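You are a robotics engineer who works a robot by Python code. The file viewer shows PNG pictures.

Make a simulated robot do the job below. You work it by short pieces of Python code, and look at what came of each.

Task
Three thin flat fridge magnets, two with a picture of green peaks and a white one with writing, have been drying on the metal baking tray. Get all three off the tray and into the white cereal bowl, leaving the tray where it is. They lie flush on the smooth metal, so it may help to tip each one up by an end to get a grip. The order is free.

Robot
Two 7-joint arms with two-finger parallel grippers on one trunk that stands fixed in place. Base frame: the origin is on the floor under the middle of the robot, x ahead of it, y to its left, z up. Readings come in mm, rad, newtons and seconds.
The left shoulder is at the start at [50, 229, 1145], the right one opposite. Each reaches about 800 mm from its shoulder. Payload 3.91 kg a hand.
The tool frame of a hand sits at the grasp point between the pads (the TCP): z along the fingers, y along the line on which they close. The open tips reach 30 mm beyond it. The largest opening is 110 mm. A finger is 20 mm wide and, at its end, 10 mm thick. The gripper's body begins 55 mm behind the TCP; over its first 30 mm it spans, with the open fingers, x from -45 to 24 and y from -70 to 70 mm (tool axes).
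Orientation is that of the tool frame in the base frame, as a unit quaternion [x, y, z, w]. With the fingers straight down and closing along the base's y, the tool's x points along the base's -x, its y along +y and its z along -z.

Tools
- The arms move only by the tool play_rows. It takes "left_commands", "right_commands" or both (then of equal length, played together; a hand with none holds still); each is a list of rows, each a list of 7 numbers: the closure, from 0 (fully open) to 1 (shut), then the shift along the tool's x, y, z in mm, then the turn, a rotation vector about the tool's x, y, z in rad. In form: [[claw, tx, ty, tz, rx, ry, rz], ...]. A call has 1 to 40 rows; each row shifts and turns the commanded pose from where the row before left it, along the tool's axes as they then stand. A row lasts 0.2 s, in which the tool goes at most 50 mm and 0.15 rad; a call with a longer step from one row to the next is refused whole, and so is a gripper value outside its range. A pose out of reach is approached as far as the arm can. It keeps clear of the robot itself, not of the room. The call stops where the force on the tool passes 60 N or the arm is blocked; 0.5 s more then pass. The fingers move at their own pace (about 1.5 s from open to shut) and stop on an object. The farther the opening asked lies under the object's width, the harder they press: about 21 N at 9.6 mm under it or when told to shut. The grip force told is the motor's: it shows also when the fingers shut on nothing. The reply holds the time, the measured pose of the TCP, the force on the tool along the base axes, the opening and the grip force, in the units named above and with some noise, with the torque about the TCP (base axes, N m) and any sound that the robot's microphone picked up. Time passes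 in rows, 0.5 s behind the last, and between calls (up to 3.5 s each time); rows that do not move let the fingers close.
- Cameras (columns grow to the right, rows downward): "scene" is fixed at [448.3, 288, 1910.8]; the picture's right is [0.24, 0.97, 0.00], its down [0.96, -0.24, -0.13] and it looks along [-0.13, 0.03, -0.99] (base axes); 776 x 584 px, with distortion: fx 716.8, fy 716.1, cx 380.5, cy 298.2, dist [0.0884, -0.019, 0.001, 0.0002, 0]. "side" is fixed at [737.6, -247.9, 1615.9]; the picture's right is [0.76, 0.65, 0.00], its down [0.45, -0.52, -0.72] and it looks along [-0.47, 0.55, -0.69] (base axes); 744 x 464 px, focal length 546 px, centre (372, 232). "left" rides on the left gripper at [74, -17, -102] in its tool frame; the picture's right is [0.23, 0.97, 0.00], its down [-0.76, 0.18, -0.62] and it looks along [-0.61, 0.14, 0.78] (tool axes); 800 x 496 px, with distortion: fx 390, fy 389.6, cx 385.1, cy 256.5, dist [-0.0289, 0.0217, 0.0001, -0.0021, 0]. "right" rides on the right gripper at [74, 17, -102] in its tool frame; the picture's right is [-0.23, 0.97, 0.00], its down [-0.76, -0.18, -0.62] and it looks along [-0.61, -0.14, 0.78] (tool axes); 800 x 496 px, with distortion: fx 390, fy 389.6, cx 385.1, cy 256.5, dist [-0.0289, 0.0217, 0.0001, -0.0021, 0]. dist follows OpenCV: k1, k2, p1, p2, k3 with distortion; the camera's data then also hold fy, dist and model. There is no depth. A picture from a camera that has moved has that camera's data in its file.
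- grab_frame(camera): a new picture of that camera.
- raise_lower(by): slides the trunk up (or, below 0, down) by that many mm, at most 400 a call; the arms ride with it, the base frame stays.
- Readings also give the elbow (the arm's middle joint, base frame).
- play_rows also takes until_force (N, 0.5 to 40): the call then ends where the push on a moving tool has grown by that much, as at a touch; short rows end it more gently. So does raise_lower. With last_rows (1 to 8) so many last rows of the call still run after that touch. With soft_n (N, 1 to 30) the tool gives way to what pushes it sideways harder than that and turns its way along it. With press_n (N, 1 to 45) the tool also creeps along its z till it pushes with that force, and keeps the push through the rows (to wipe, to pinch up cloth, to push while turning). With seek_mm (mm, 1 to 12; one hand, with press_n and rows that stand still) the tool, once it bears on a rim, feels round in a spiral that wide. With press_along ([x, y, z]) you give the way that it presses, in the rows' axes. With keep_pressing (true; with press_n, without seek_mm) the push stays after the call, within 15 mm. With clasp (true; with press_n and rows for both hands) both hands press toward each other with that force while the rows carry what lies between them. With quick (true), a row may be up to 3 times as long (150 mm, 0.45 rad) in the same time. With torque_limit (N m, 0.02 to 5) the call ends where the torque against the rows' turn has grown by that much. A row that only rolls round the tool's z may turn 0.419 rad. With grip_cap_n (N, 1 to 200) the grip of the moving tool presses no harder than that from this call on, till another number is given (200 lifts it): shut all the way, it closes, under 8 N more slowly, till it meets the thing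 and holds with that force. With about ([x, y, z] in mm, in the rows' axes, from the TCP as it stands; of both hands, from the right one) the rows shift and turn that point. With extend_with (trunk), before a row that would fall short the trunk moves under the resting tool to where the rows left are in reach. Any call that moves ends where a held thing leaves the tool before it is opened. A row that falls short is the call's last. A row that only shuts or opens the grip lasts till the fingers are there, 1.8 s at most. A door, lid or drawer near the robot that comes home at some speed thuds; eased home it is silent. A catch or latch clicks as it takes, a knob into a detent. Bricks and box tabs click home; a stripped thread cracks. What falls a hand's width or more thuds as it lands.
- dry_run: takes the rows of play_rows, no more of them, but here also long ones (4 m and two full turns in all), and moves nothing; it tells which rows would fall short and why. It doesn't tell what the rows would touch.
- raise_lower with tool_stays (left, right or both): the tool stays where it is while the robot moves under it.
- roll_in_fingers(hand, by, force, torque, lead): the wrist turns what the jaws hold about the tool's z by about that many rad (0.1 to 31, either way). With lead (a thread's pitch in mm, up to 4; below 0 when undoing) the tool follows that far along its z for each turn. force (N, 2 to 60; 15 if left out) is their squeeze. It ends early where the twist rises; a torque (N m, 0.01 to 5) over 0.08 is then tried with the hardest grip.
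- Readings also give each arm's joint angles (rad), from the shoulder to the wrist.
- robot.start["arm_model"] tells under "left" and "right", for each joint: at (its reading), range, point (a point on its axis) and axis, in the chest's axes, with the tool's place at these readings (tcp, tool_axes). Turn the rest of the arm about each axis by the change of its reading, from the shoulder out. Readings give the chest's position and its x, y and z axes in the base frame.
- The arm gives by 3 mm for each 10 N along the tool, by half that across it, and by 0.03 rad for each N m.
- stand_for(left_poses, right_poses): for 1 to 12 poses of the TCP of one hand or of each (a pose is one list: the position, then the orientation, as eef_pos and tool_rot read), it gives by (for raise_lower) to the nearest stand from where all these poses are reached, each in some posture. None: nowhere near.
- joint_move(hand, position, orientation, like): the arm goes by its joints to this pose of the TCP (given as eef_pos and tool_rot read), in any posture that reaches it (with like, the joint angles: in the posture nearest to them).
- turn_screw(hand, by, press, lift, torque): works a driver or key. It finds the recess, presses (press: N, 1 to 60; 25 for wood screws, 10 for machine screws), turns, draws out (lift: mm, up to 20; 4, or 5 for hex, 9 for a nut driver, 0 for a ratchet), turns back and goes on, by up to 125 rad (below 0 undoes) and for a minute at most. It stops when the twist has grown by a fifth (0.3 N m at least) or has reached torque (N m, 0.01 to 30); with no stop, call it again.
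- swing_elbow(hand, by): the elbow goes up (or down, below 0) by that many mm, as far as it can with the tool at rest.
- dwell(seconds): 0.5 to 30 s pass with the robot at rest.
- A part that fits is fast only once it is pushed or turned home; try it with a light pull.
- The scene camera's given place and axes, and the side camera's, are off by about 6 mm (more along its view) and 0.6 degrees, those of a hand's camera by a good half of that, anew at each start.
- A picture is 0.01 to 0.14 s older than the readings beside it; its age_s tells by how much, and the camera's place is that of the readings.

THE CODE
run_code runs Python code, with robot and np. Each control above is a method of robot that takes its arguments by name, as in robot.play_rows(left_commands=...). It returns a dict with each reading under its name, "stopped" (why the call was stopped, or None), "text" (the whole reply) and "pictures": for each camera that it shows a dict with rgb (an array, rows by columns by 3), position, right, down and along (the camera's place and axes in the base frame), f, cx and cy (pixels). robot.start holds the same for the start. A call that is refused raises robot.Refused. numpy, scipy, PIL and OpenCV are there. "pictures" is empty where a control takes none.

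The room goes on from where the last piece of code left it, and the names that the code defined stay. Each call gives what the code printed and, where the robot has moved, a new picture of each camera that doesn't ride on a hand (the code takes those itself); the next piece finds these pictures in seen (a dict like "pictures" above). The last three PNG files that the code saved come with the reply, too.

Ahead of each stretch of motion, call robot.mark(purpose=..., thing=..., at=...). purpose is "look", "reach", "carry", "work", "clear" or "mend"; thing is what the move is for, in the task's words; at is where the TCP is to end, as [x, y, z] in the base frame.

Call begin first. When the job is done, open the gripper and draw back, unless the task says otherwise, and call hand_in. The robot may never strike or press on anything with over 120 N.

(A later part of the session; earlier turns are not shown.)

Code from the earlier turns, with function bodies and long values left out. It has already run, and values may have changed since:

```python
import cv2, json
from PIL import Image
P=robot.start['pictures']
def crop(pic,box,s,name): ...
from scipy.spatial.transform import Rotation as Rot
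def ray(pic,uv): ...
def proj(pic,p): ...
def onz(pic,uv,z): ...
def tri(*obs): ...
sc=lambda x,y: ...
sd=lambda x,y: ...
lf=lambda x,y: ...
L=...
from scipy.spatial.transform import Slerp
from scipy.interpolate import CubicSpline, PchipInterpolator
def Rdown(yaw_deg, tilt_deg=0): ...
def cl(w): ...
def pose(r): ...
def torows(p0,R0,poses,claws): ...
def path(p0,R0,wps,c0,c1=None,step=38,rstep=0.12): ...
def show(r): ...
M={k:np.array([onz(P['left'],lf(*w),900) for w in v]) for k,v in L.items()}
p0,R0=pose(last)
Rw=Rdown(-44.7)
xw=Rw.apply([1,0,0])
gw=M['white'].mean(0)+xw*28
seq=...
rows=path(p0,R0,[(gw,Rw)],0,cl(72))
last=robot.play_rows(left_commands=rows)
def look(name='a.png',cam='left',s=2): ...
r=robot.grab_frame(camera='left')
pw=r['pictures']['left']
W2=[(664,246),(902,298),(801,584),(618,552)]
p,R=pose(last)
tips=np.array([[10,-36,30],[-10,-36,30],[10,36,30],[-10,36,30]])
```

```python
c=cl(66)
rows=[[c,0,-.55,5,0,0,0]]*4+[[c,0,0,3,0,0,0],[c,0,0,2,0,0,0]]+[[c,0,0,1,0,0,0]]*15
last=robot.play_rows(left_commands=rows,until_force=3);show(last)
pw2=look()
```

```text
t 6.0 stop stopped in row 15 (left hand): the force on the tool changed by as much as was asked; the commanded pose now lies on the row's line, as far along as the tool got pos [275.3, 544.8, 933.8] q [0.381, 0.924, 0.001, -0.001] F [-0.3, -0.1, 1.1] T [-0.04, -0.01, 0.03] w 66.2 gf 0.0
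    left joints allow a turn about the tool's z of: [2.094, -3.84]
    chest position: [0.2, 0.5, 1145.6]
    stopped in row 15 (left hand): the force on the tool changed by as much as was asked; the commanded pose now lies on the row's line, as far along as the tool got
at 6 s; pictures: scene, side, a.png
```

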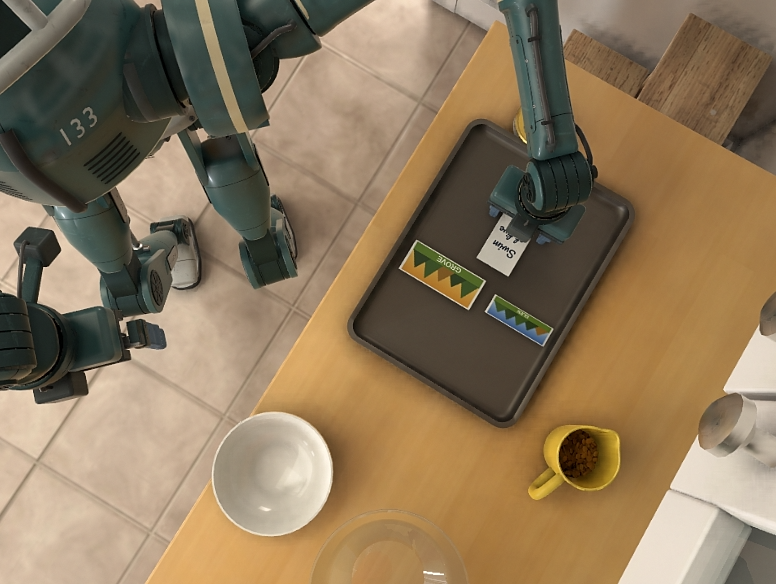

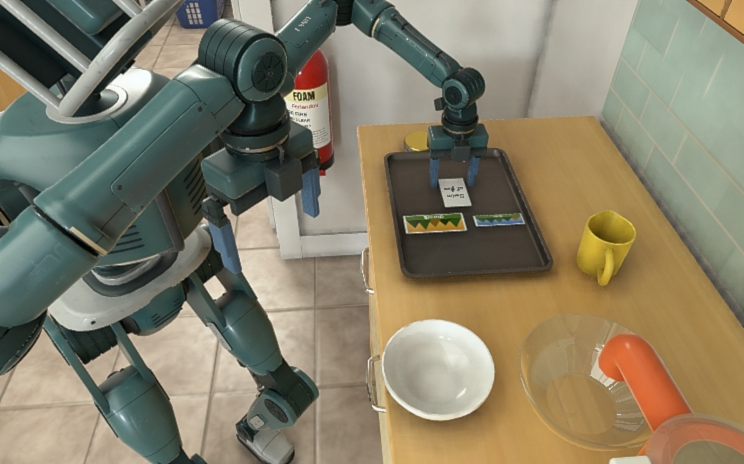

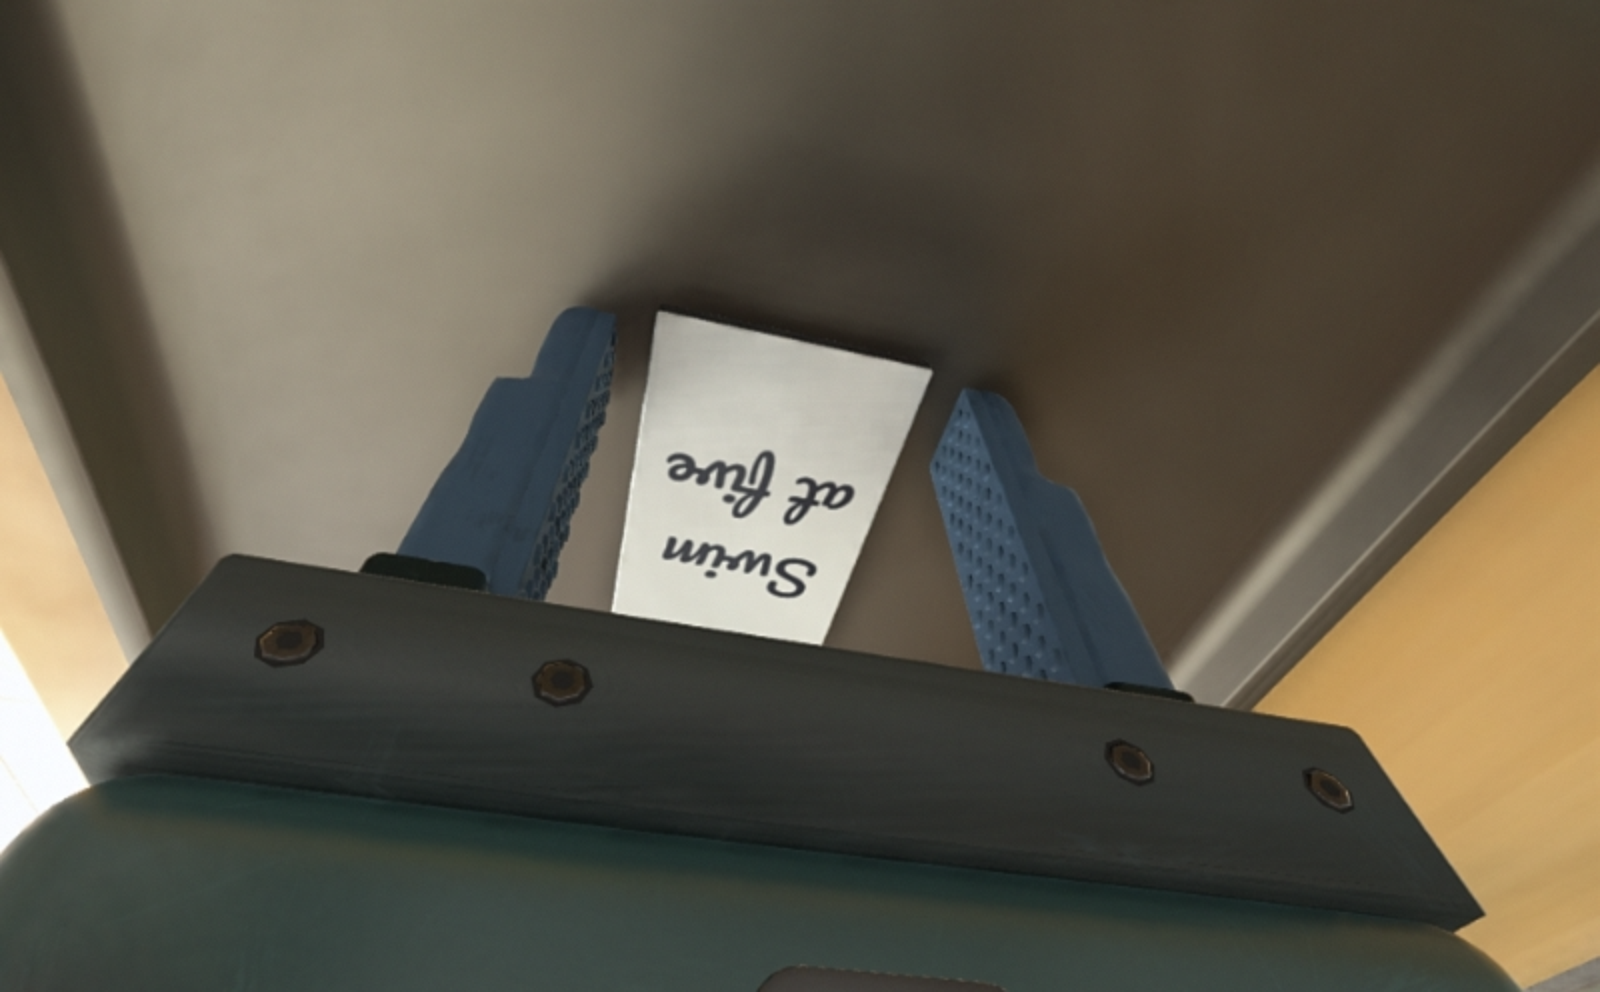

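```python
c=cl(38)
last=robot.play_rows(left_commands=[[c,0,0,0,0,0,0]]);show(last)
pw3=look()
```

```text
t 6.8 stop None pos [275.5, 545.7, 934.5] q [0.381, 0.924, 0.001, -0.001] F [-0.8, -0.3, 0.6] T [0.01, -0.04, -0.01] w 51.3 gf 20.6
    left joints allow a turn about the tool's z of: [2.094, -3.84]
    chest position: [0.2, 0.6, 1145.6]
at 7 s; pictures: scene, side, a.png
```

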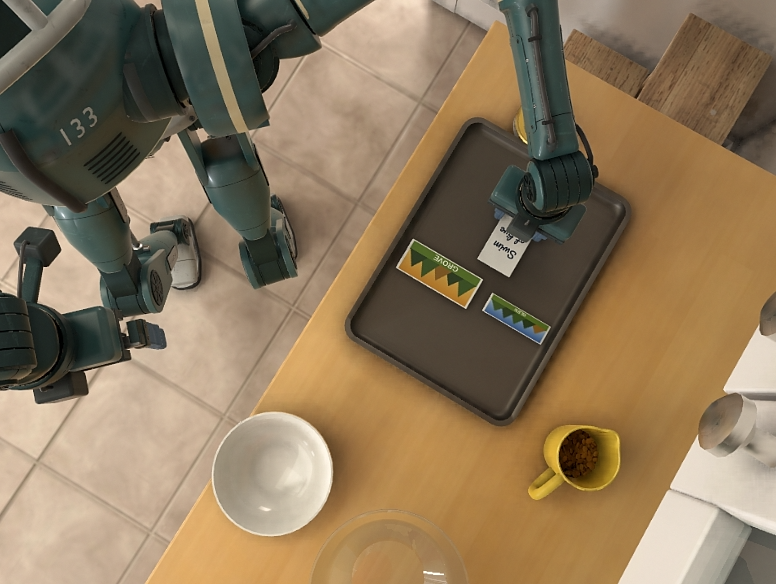

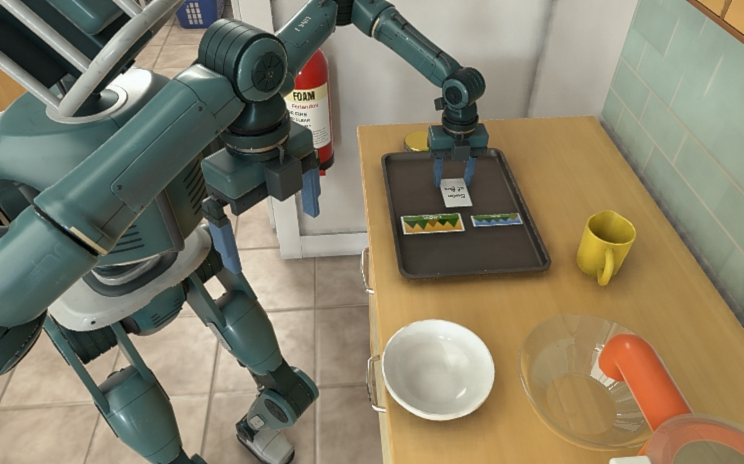

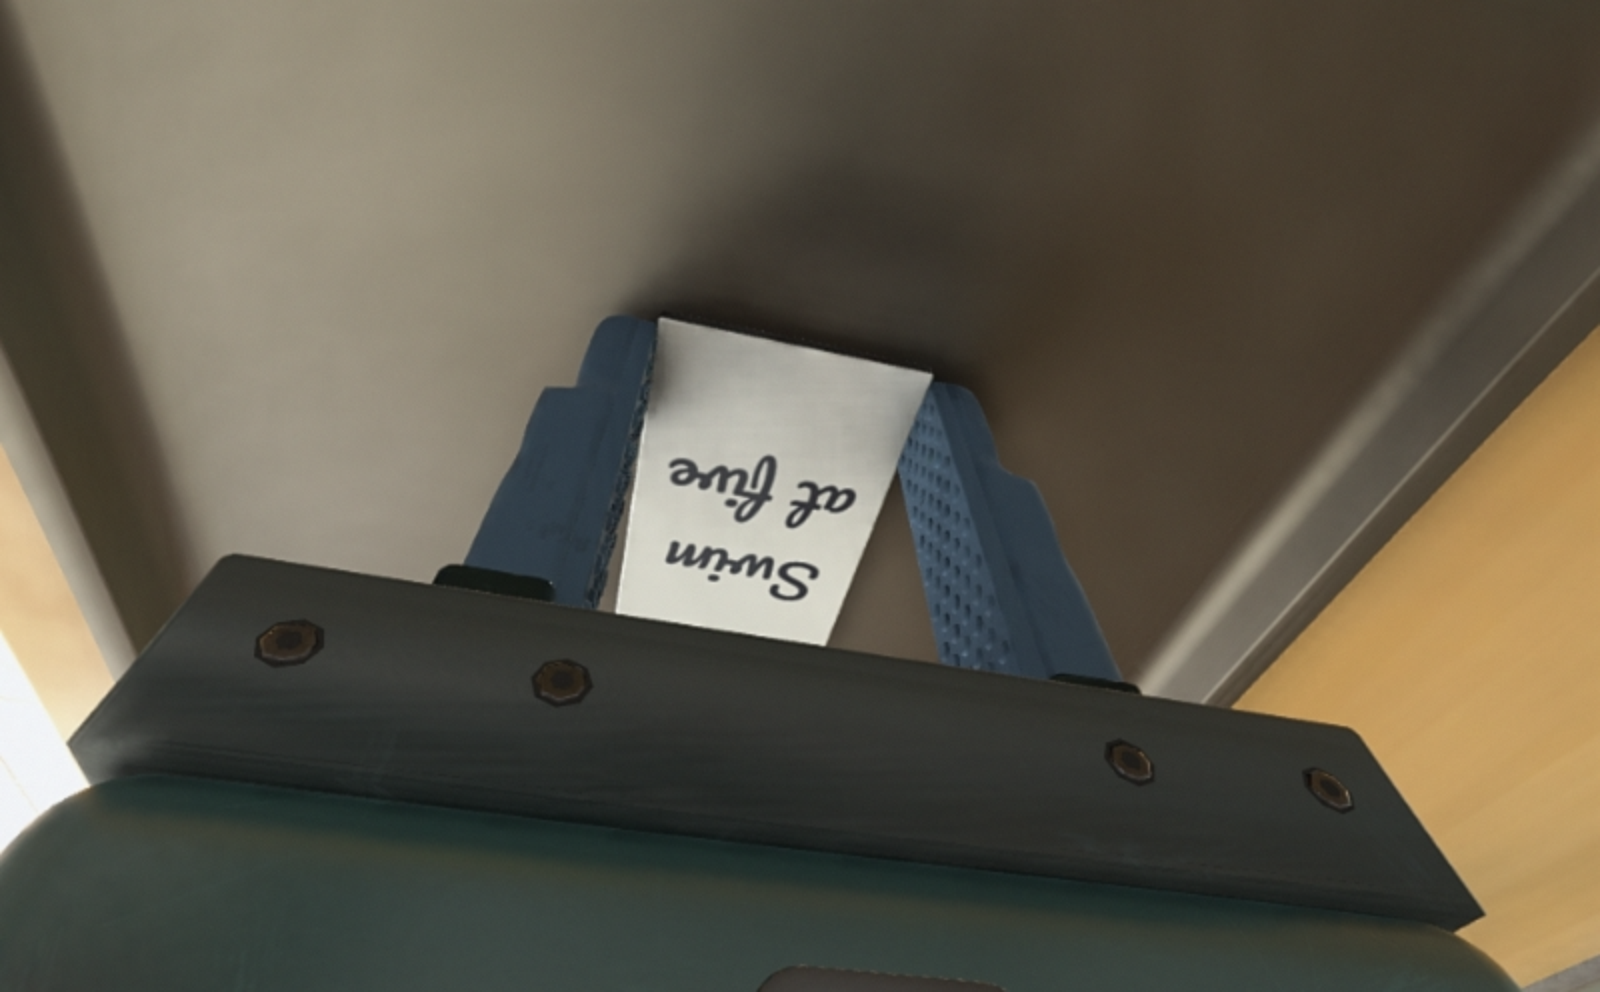

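```python
p,R=pose(last)
piv=np.array([-76,0,30.])
def tipend(p,R,piv,a): return p+R.apply(piv)-(R*Rot.from_rotvec([0,a,0])).apply(piv)
angs=[.015,.025,.04,.05,.06,.06]
robot.mark(purpose='work',thing='white magnet with writing',at=[float(x) for x in tipend(p,R,piv,sum(angs))])
last=robot.play_rows(left_commands=[[c,0,0,0,0,a,0] for a in angs],about=list(piv));show(last)
pw4=look()
```

```text
t 8.4 stop None pos [281.9, 539.2, 951.8] q [0.379, 0.917, 0.046, -0.115] F [0.1, 0.4, 1.4] T [-0.06, -0.06, -0.02] w 51.3 gf 20.9
    left joints allow a turn about the tool's z of: [2.269, -3.491]
    chest position: [0.2, 0.5, 1145.6]
at 8 s; pictures: scene, side, a.png
```

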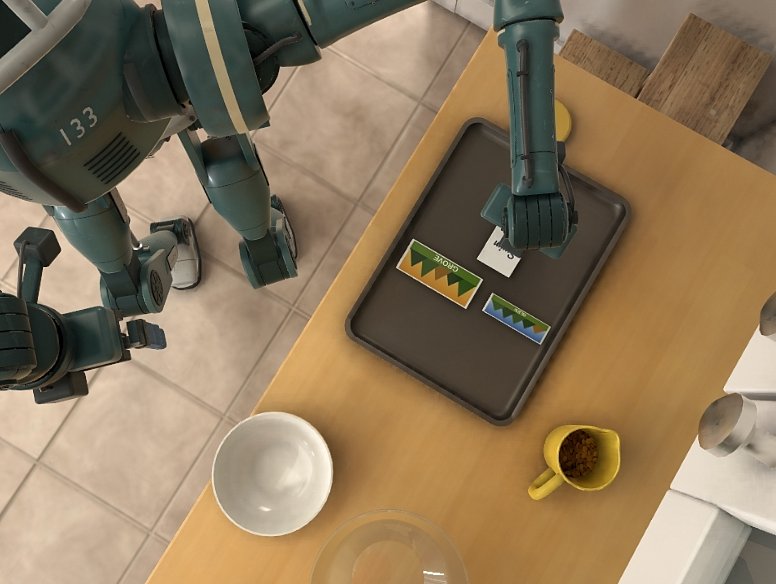

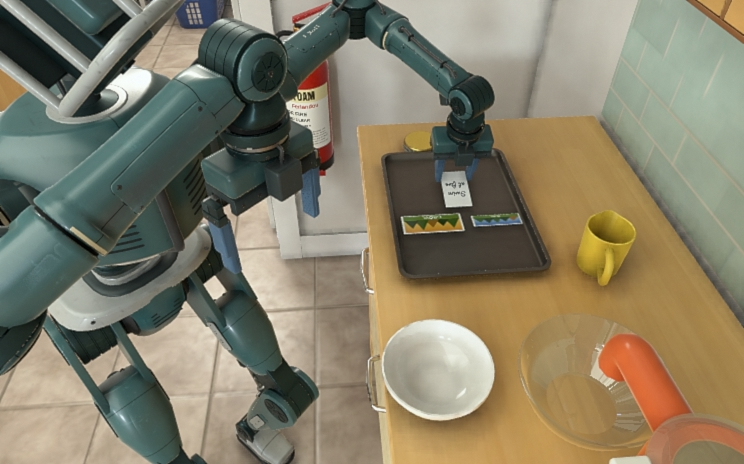

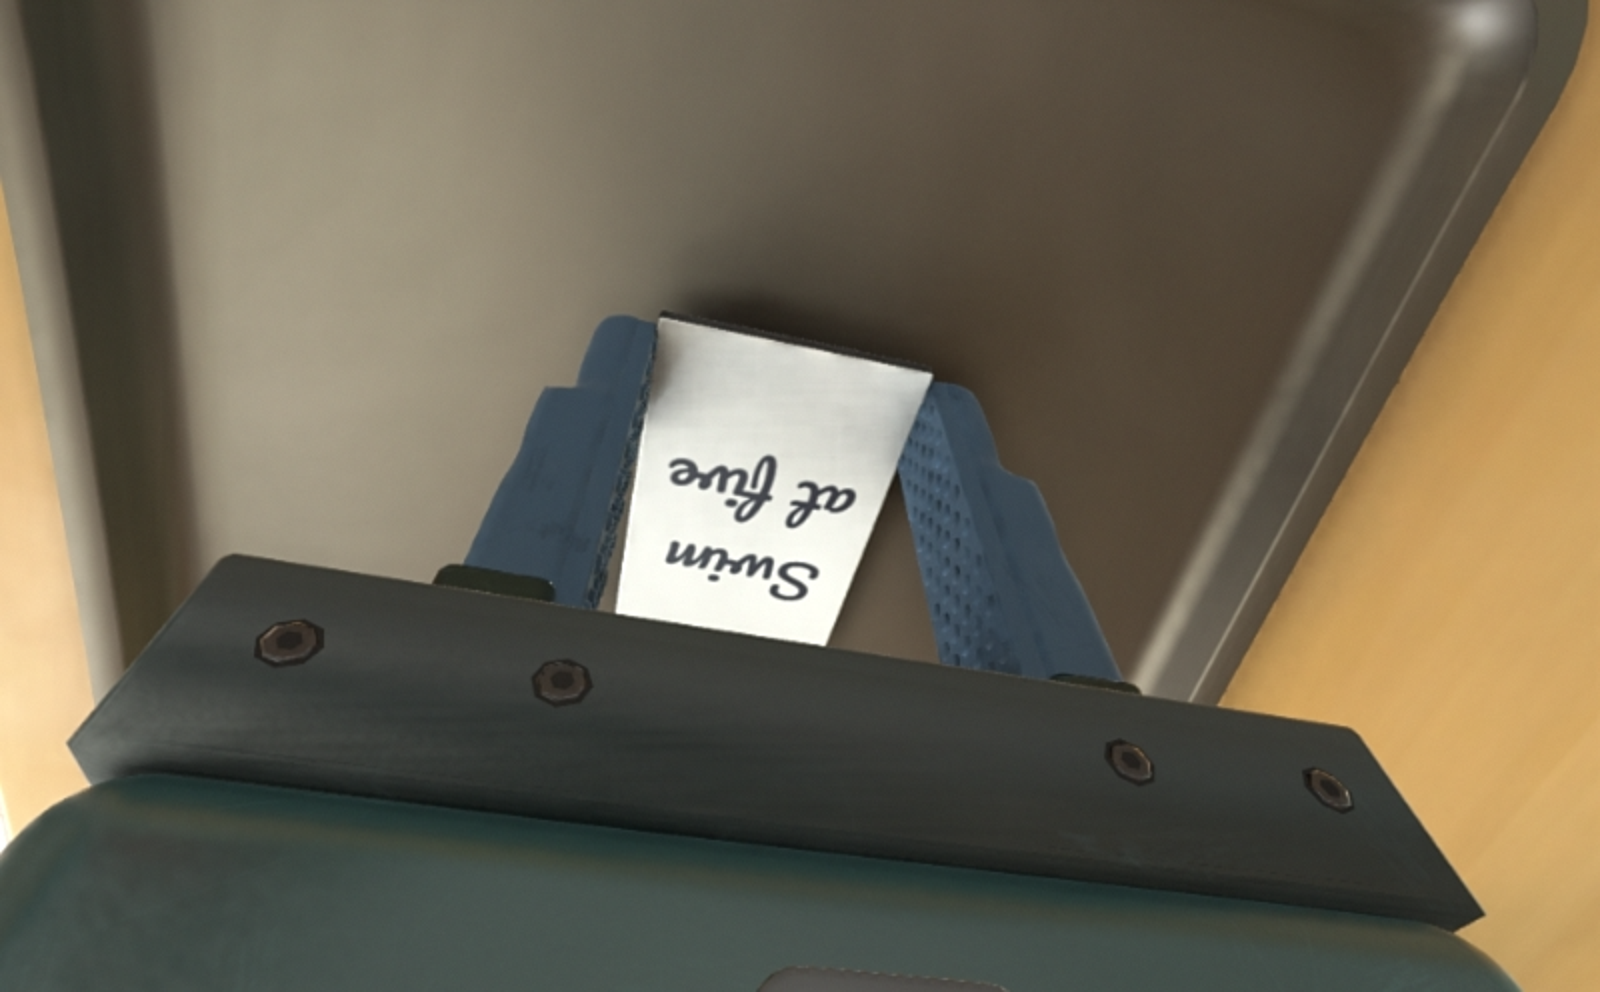

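```python
p,R=pose(last)
B=np.array([521,135.])
Rb=Rdown(-44.7,15)
pb=np.r_[B,1000]-Rb.apply([-32,0,29]);print(pb)
wps=[(p+[2,-3,25],R),(p+[40,-65,80],R),(pb+[-45,80,12],Rb),(pb,Rb)]
rows=path(p,R,wps,c,step=36);print(len(rows),robot.dry_run(left_commands=rows)['text'])
robot.mark(purpose='carry',thing='white magnet with writing',at=[float(pb[0]),float(pb[1]),965.])
last=robot.play_rows(left_commands=rows);show(last)
pb1=look()
```

```text
[ 504.36  151.46 1036.29]
16 every row is in reach
t 14.1 stop None pos [506.0, 150.4, 1032.9] q [0.377, 0.917, 0.05, -0.124] F [-0.6, -0.1, -0.5] T [0.01, 0.0, 0.0] w 51.3 gf 20.8
    left joints allow a turn about the tool's z of: [3.142, -3.142]
    chest position: [0.3, 0.5, 1144.9]
at 14 s; pictures: scene, side, a.png
```

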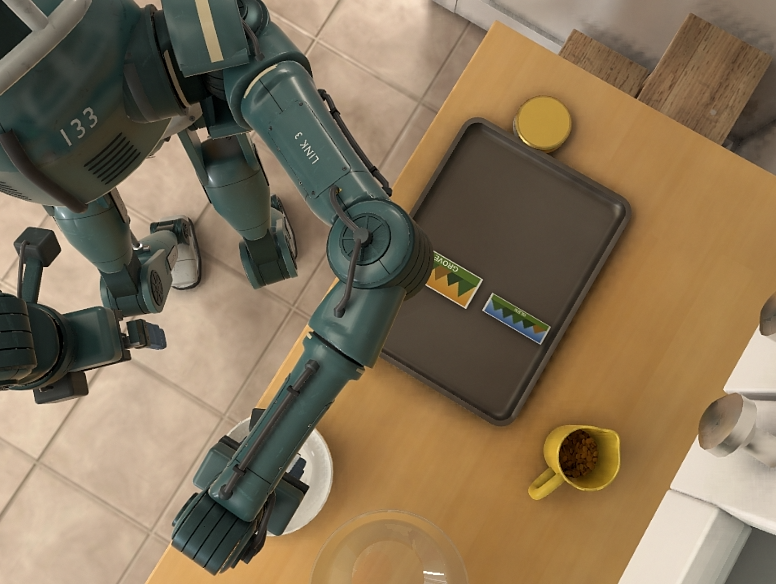

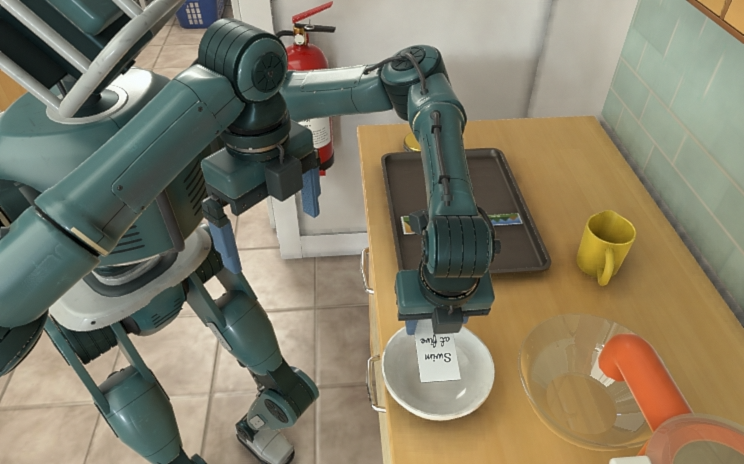

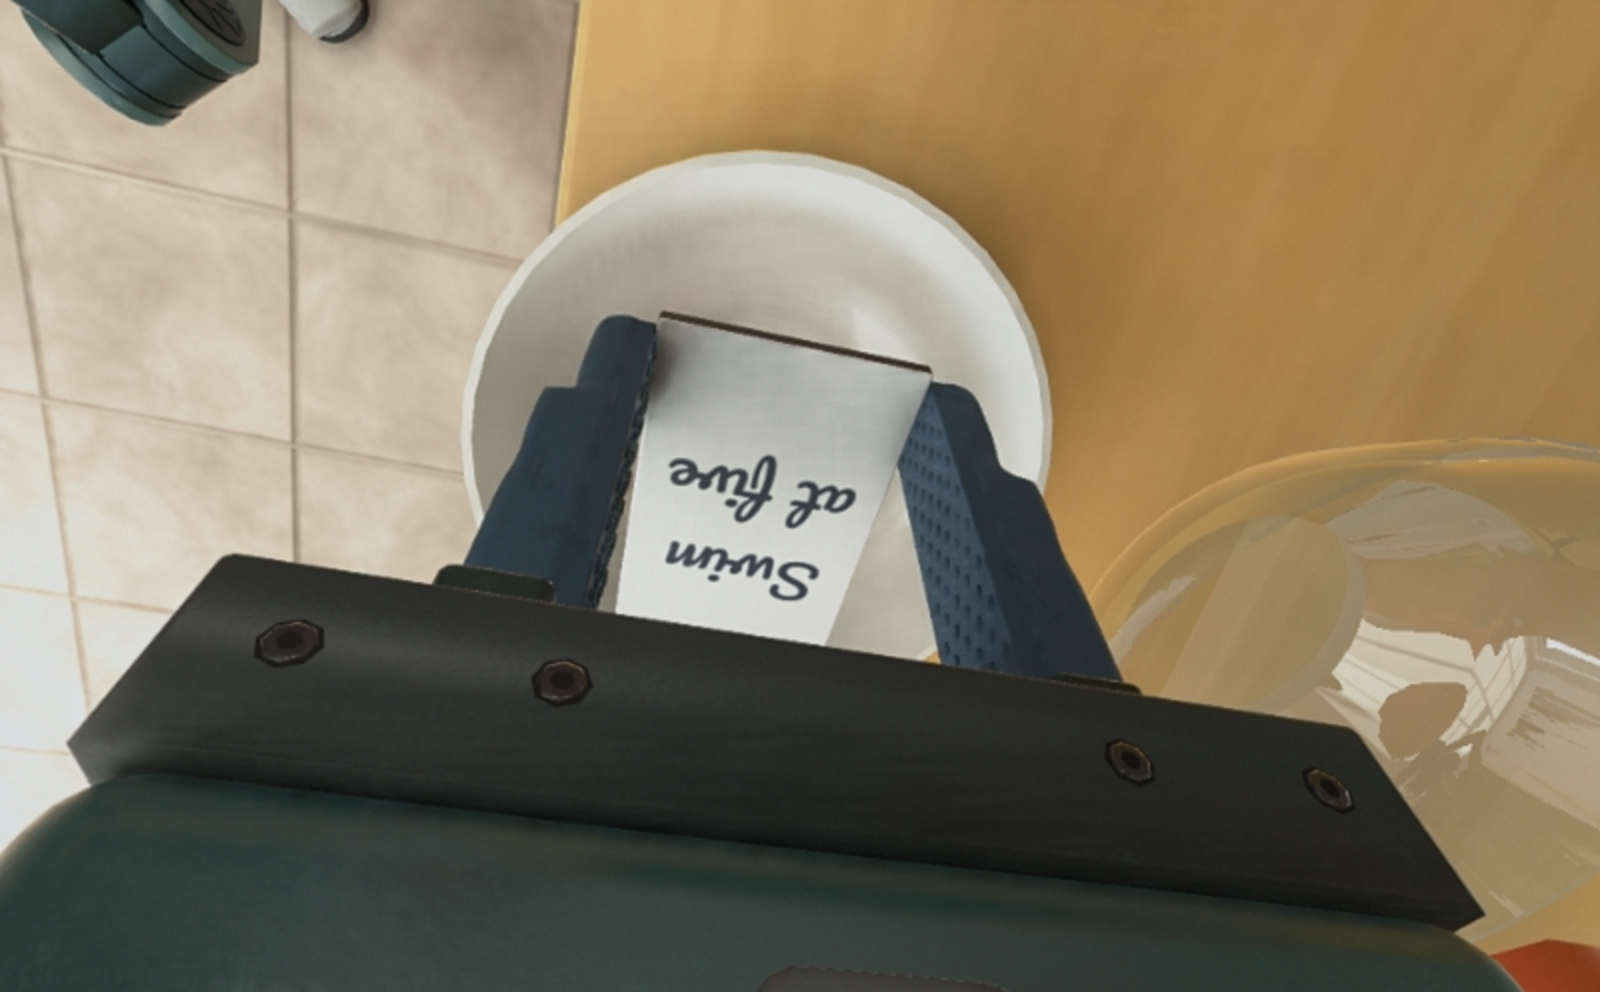

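```python
def circ(pic,pts,z):
    q=np.array([onz(pic,p,z)[:2] for p in pts])
    A=np.c_[2*q,np.ones(len(q))];s=np.linalg.lstsq(A,(q**2).sum(1),rcond=None)[0]
    return np.r_[s[:2],np.sqrt(s[2]+s[:2]@s[:2])]
rim=[lf(*x) for x in [(461,440),(476,520),(490,320),(560,225),(660,168),(770,151),(880,176),(970,236),(1030,320),(1053,420),(1044,490),(930,658)]]
for z in (950,955,960,965,970,975):
    print(z,circ(pb1,rim,z),circ(P['right'],[lf(897,440),lf(1020,545),lf(1060,287),lf(950,330),lf(930,513),lf(1130,511)],z),circ(P['scene'],[(212,474),(272,412),(333,472),(273,536),(229,431),(316,430)],z),circ(P['side'],[(382,365),(432,320),(494,372),(440,420),(398,402),(478,338)],z))
crop(P['side'],(365,305,510,435),7,'a.png')
crop(P['scene'],(200,400,345,545),7,'b.png')
crop(P['left'],(10,160,170,280),7,'c.png')
```

```text
950 [531.86 137.18  80.82] [526.8  140.02  81.3 ] [515.44 126.56  78.29] [529.96 135.72  79.48]
955 [530.13 137.98  78.81] [523.26 138.67  80.14] [515.09 127.4   77.88] [531.52 132.83  78.88]
960 [528.4  138.78  76.8 ] [519.71 137.33  78.99] [514.74 128.24  77.47] [533.08 129.95  78.28]
965 [526.67 139.57  74.79] [516.17 135.98  77.83] [514.39 129.08  77.06] [534.64 127.07  77.69]
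970 [524.94 140.37  72.78] [512.62 134.63  76.68] [514.04 129.92  76.66] [536.2  124.19  77.09]
975 [523.21 141.17  70.77] [509.07 133.29  75.53] [513.7  130.76  76.25] [537.76 121.31  76.49]
at 14 s; pictures: a.png, b.png, c.png
```

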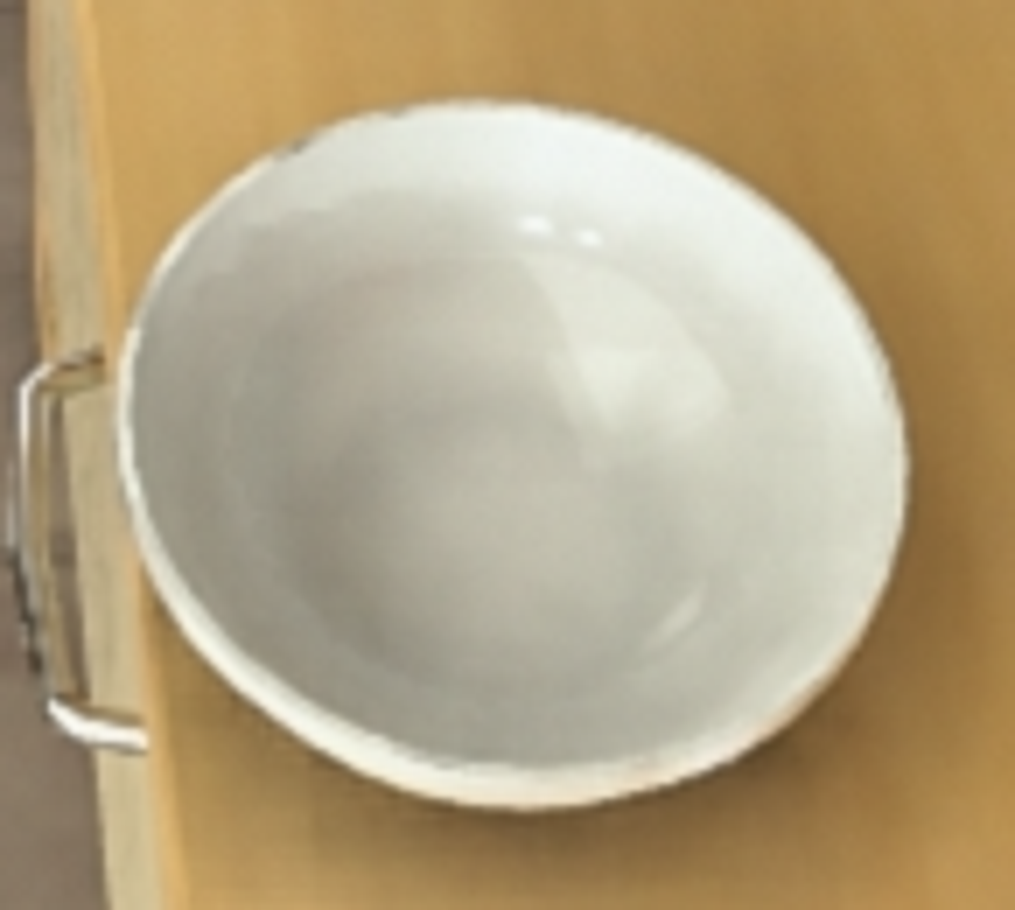

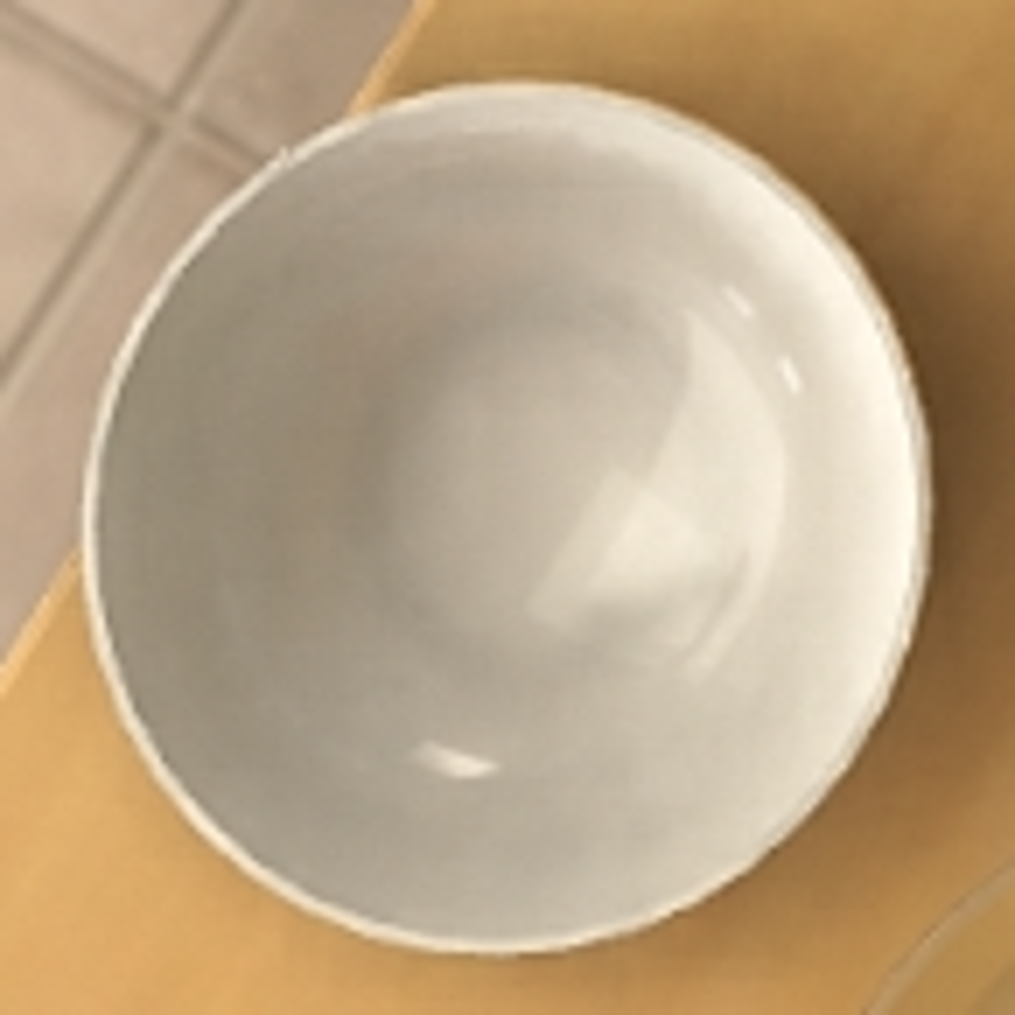

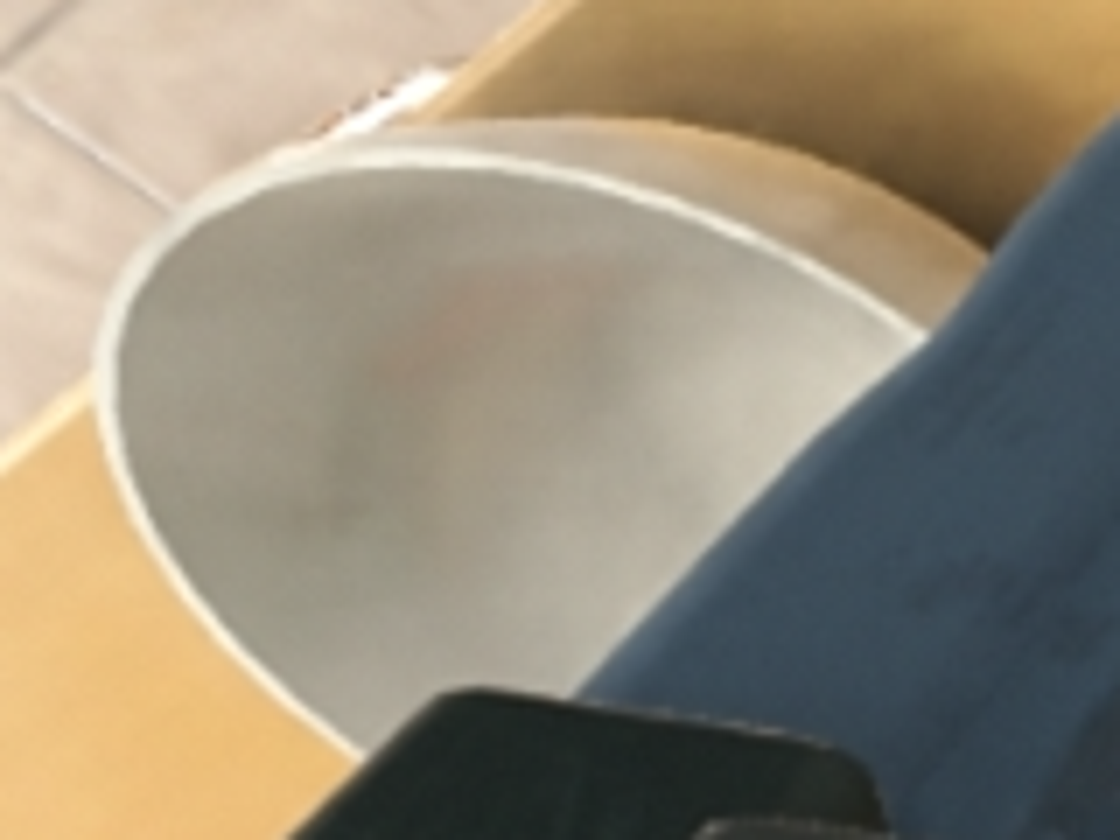

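```python
def campose(pic):
    # TCP pose from the hand camera's data (settled pose)
    Rc=Rot.from_matrix(np.array([pic['right'],pic['down'],pic['along']]).T)
    R=Rc*Rct.inv();return np.array(pic['position'])-R.apply(pct),R
ps,Rs_=pose(robot.start)
Rct=Rs_.inv()*Rot.from_matrix(np.array([P['left']['right'],P['left']['down'],P['left']['along']]).T)
pct=Rs_.inv().apply(P['left']['position']-ps)
p,R=campose(pb1);print(pct,p,R.as_quat())
B=np.array([526.5,137.])
Rb=Rdown(-44.7,12)
pt=np.r_[B,944]-Rb.apply([-32,0,29]);print(pt)
last=robot.play_rows(left_commands=path(p,R,[(pt,Rb)],c,step=20));show(last)
d=Rb.inv().apply([0,0,-2.])
last=robot.play_rows(left_commands=[[c,*d,0,0,0]]*9,until_force=2);show(last)
pb2=look()
```

```text
[  74.3   -18.21 -102.56] [ 506.5   150.43 1032.4 ] [ 0.38  0.92  0.05 -0.12]
[508.54 154.78 979.02]
t 15.6 stop None pos [508.5, 155.4, 981.6] q [0.377, 0.921, 0.044, -0.093] F [-0.6, -1.1, 0.2] T [-0.01, -0.05, -0.02] w 51.3 gf 20.8
    left joints allow a turn about the tool's z of: [3.142, -3.142]
    chest position: [0.2, 0.6, 1144.9]
t 17.9 stop stopped in row 9 (left hand): the force on the tool changed by as much as was asked; the commanded pose now lies on the row's line, as far along as the tool got pos [508.2, 154.5, 966.6] q [0.377, 0.921, 0.043, -0.093] F [-0.2, -0.1, 1.2] T [-0.02, -0.03, 0.01] w 51.3 gf 21.3
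    left joints allow a turn about the tool's z of: [3.142, -3.142]
    chest position: [0.1, 0.6, 1145.6]
    stopped in row 9 (left hand): the force on the tool changed by as much as was asked; the commanded pose now lies on the row's line, as far along as the tool got
at 18 s; pictures: scene, side, a.png
```

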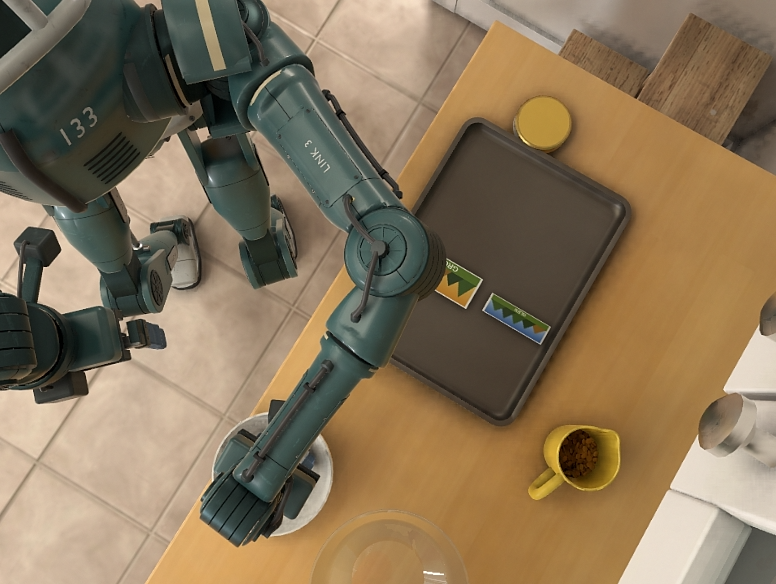

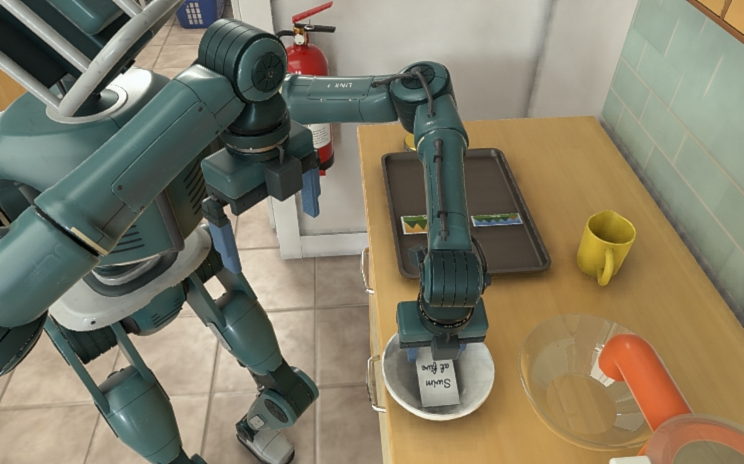

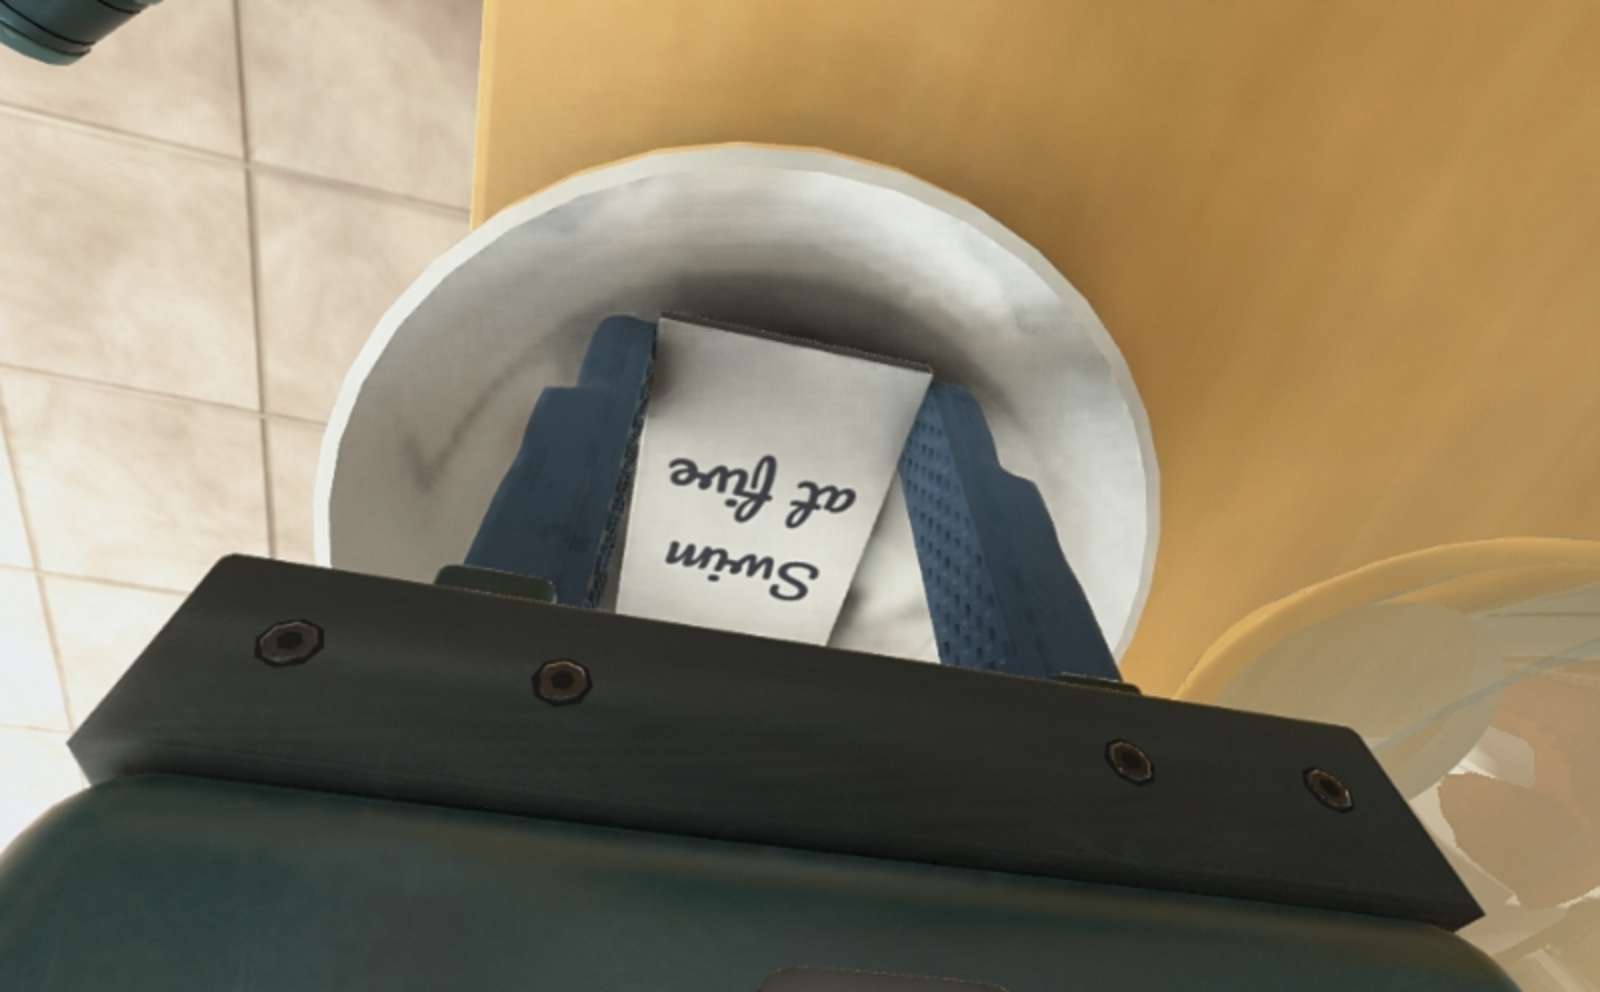

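```python
def shift(picA,picB,uv,h=22):
    x,y=map(int,uv);a=picA['rgb'][y-h:y+h,x-h:x+h];b=picB['rgb'][y-h-12:y+h+12,x-h-12:x+h+12]
    a=cv2.resize(a,None,fx=4,fy=4,interpolation=cv2.INTER_CUBIC);b=cv2.resize(b,None,fx=4,fy=4,interpolation=cv2.INTER_CUBIC)
    m=cv2.matchTemplate(b,a,cv2.TM_CCOEFF_NORMED);_,s,_,l=cv2.minMaxLoc(m)
    return onz(picB,(x+l[0]/4-12,y+l[1]/4-12),906)-onz(picA,(x,y),906),s
sh,s=shift(P['scene'],seen['scene'],(519,320));print(sh,s)
M7={k:np.array([onz(P['left'],lf(*w),906.5) for w in v]) for k,v in L.items()}
bias=np.array([275.5,545.7,906.5])-xw*32.3-M7['white'].mean(0);print(bias)
Rg=Rdown(45.4);xg=Rg.apply([1,0,0])
g2=M7['glen'].mean(0)+bias+sh+xg*32;g2[2]=960;print(g2)
p,R=campose(pb2)
up=p+[0,0,55]
wps=[(up,R),(p+[-20,65,75],Rdown(-28,10)),(g2+[18,-55,45],Rdown(38,0)),(g2,Rg)]
rows=path(p,R,wps,cl(59))
for i,r_ in enumerate(rows):
    if i>=5: r_[0]=cl(44)
print(len(rows),robot.dry_run(left_commands=rows)['text'])
robot.mark(purpose='clear',thing='white magnet with writing',at=[float(x) for x in p])
last=robot.play_rows(left_commands=[[cl(59),0,0,0,0,0,0]]);show(last)
look('b.png')
robot.mark(purpose='reach',thing='small magnet with green peaks',at=[float(g2[0]),float(g2[1]),934.])
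last=robot.play_rows(left_commands=rows);show(last)
pg=look()
```

```text
[-3.3  -3.07  0.  ] 0.9661348462104797
[ 3.65 -2.83  0.  ]
[385.5  483.01 960.  ]
18 every row is in reach
t 18.4 stop None pos [508.1, 154.5, 966.6] q [0.377, 0.921, 0.043, -0.093] F [0.1, -0.3, 0.7] T [-0.02, 0.01, 0.01] w 58.6 gf 0.1
    left joints allow a turn about the tool's z of: [3.142, -3.142]
    chest position: [0.2, 0.6, 1145.6]
t 22.5 stop None pos [384.3, 482.2, 957.6] q [-0.385, 0.923, -0.002, -0.001] F [-1.0, 0.8, 0.2] T [0.02, -0.01, -0.02] w 43.5 gf 0.0
    left joints allow a turn about the tool's z of: [4.014, -1.92]
    chest position: [0.2, 0.6, 1145.8]
at 22 s; pictures: scene, side, b.png, a.png
```

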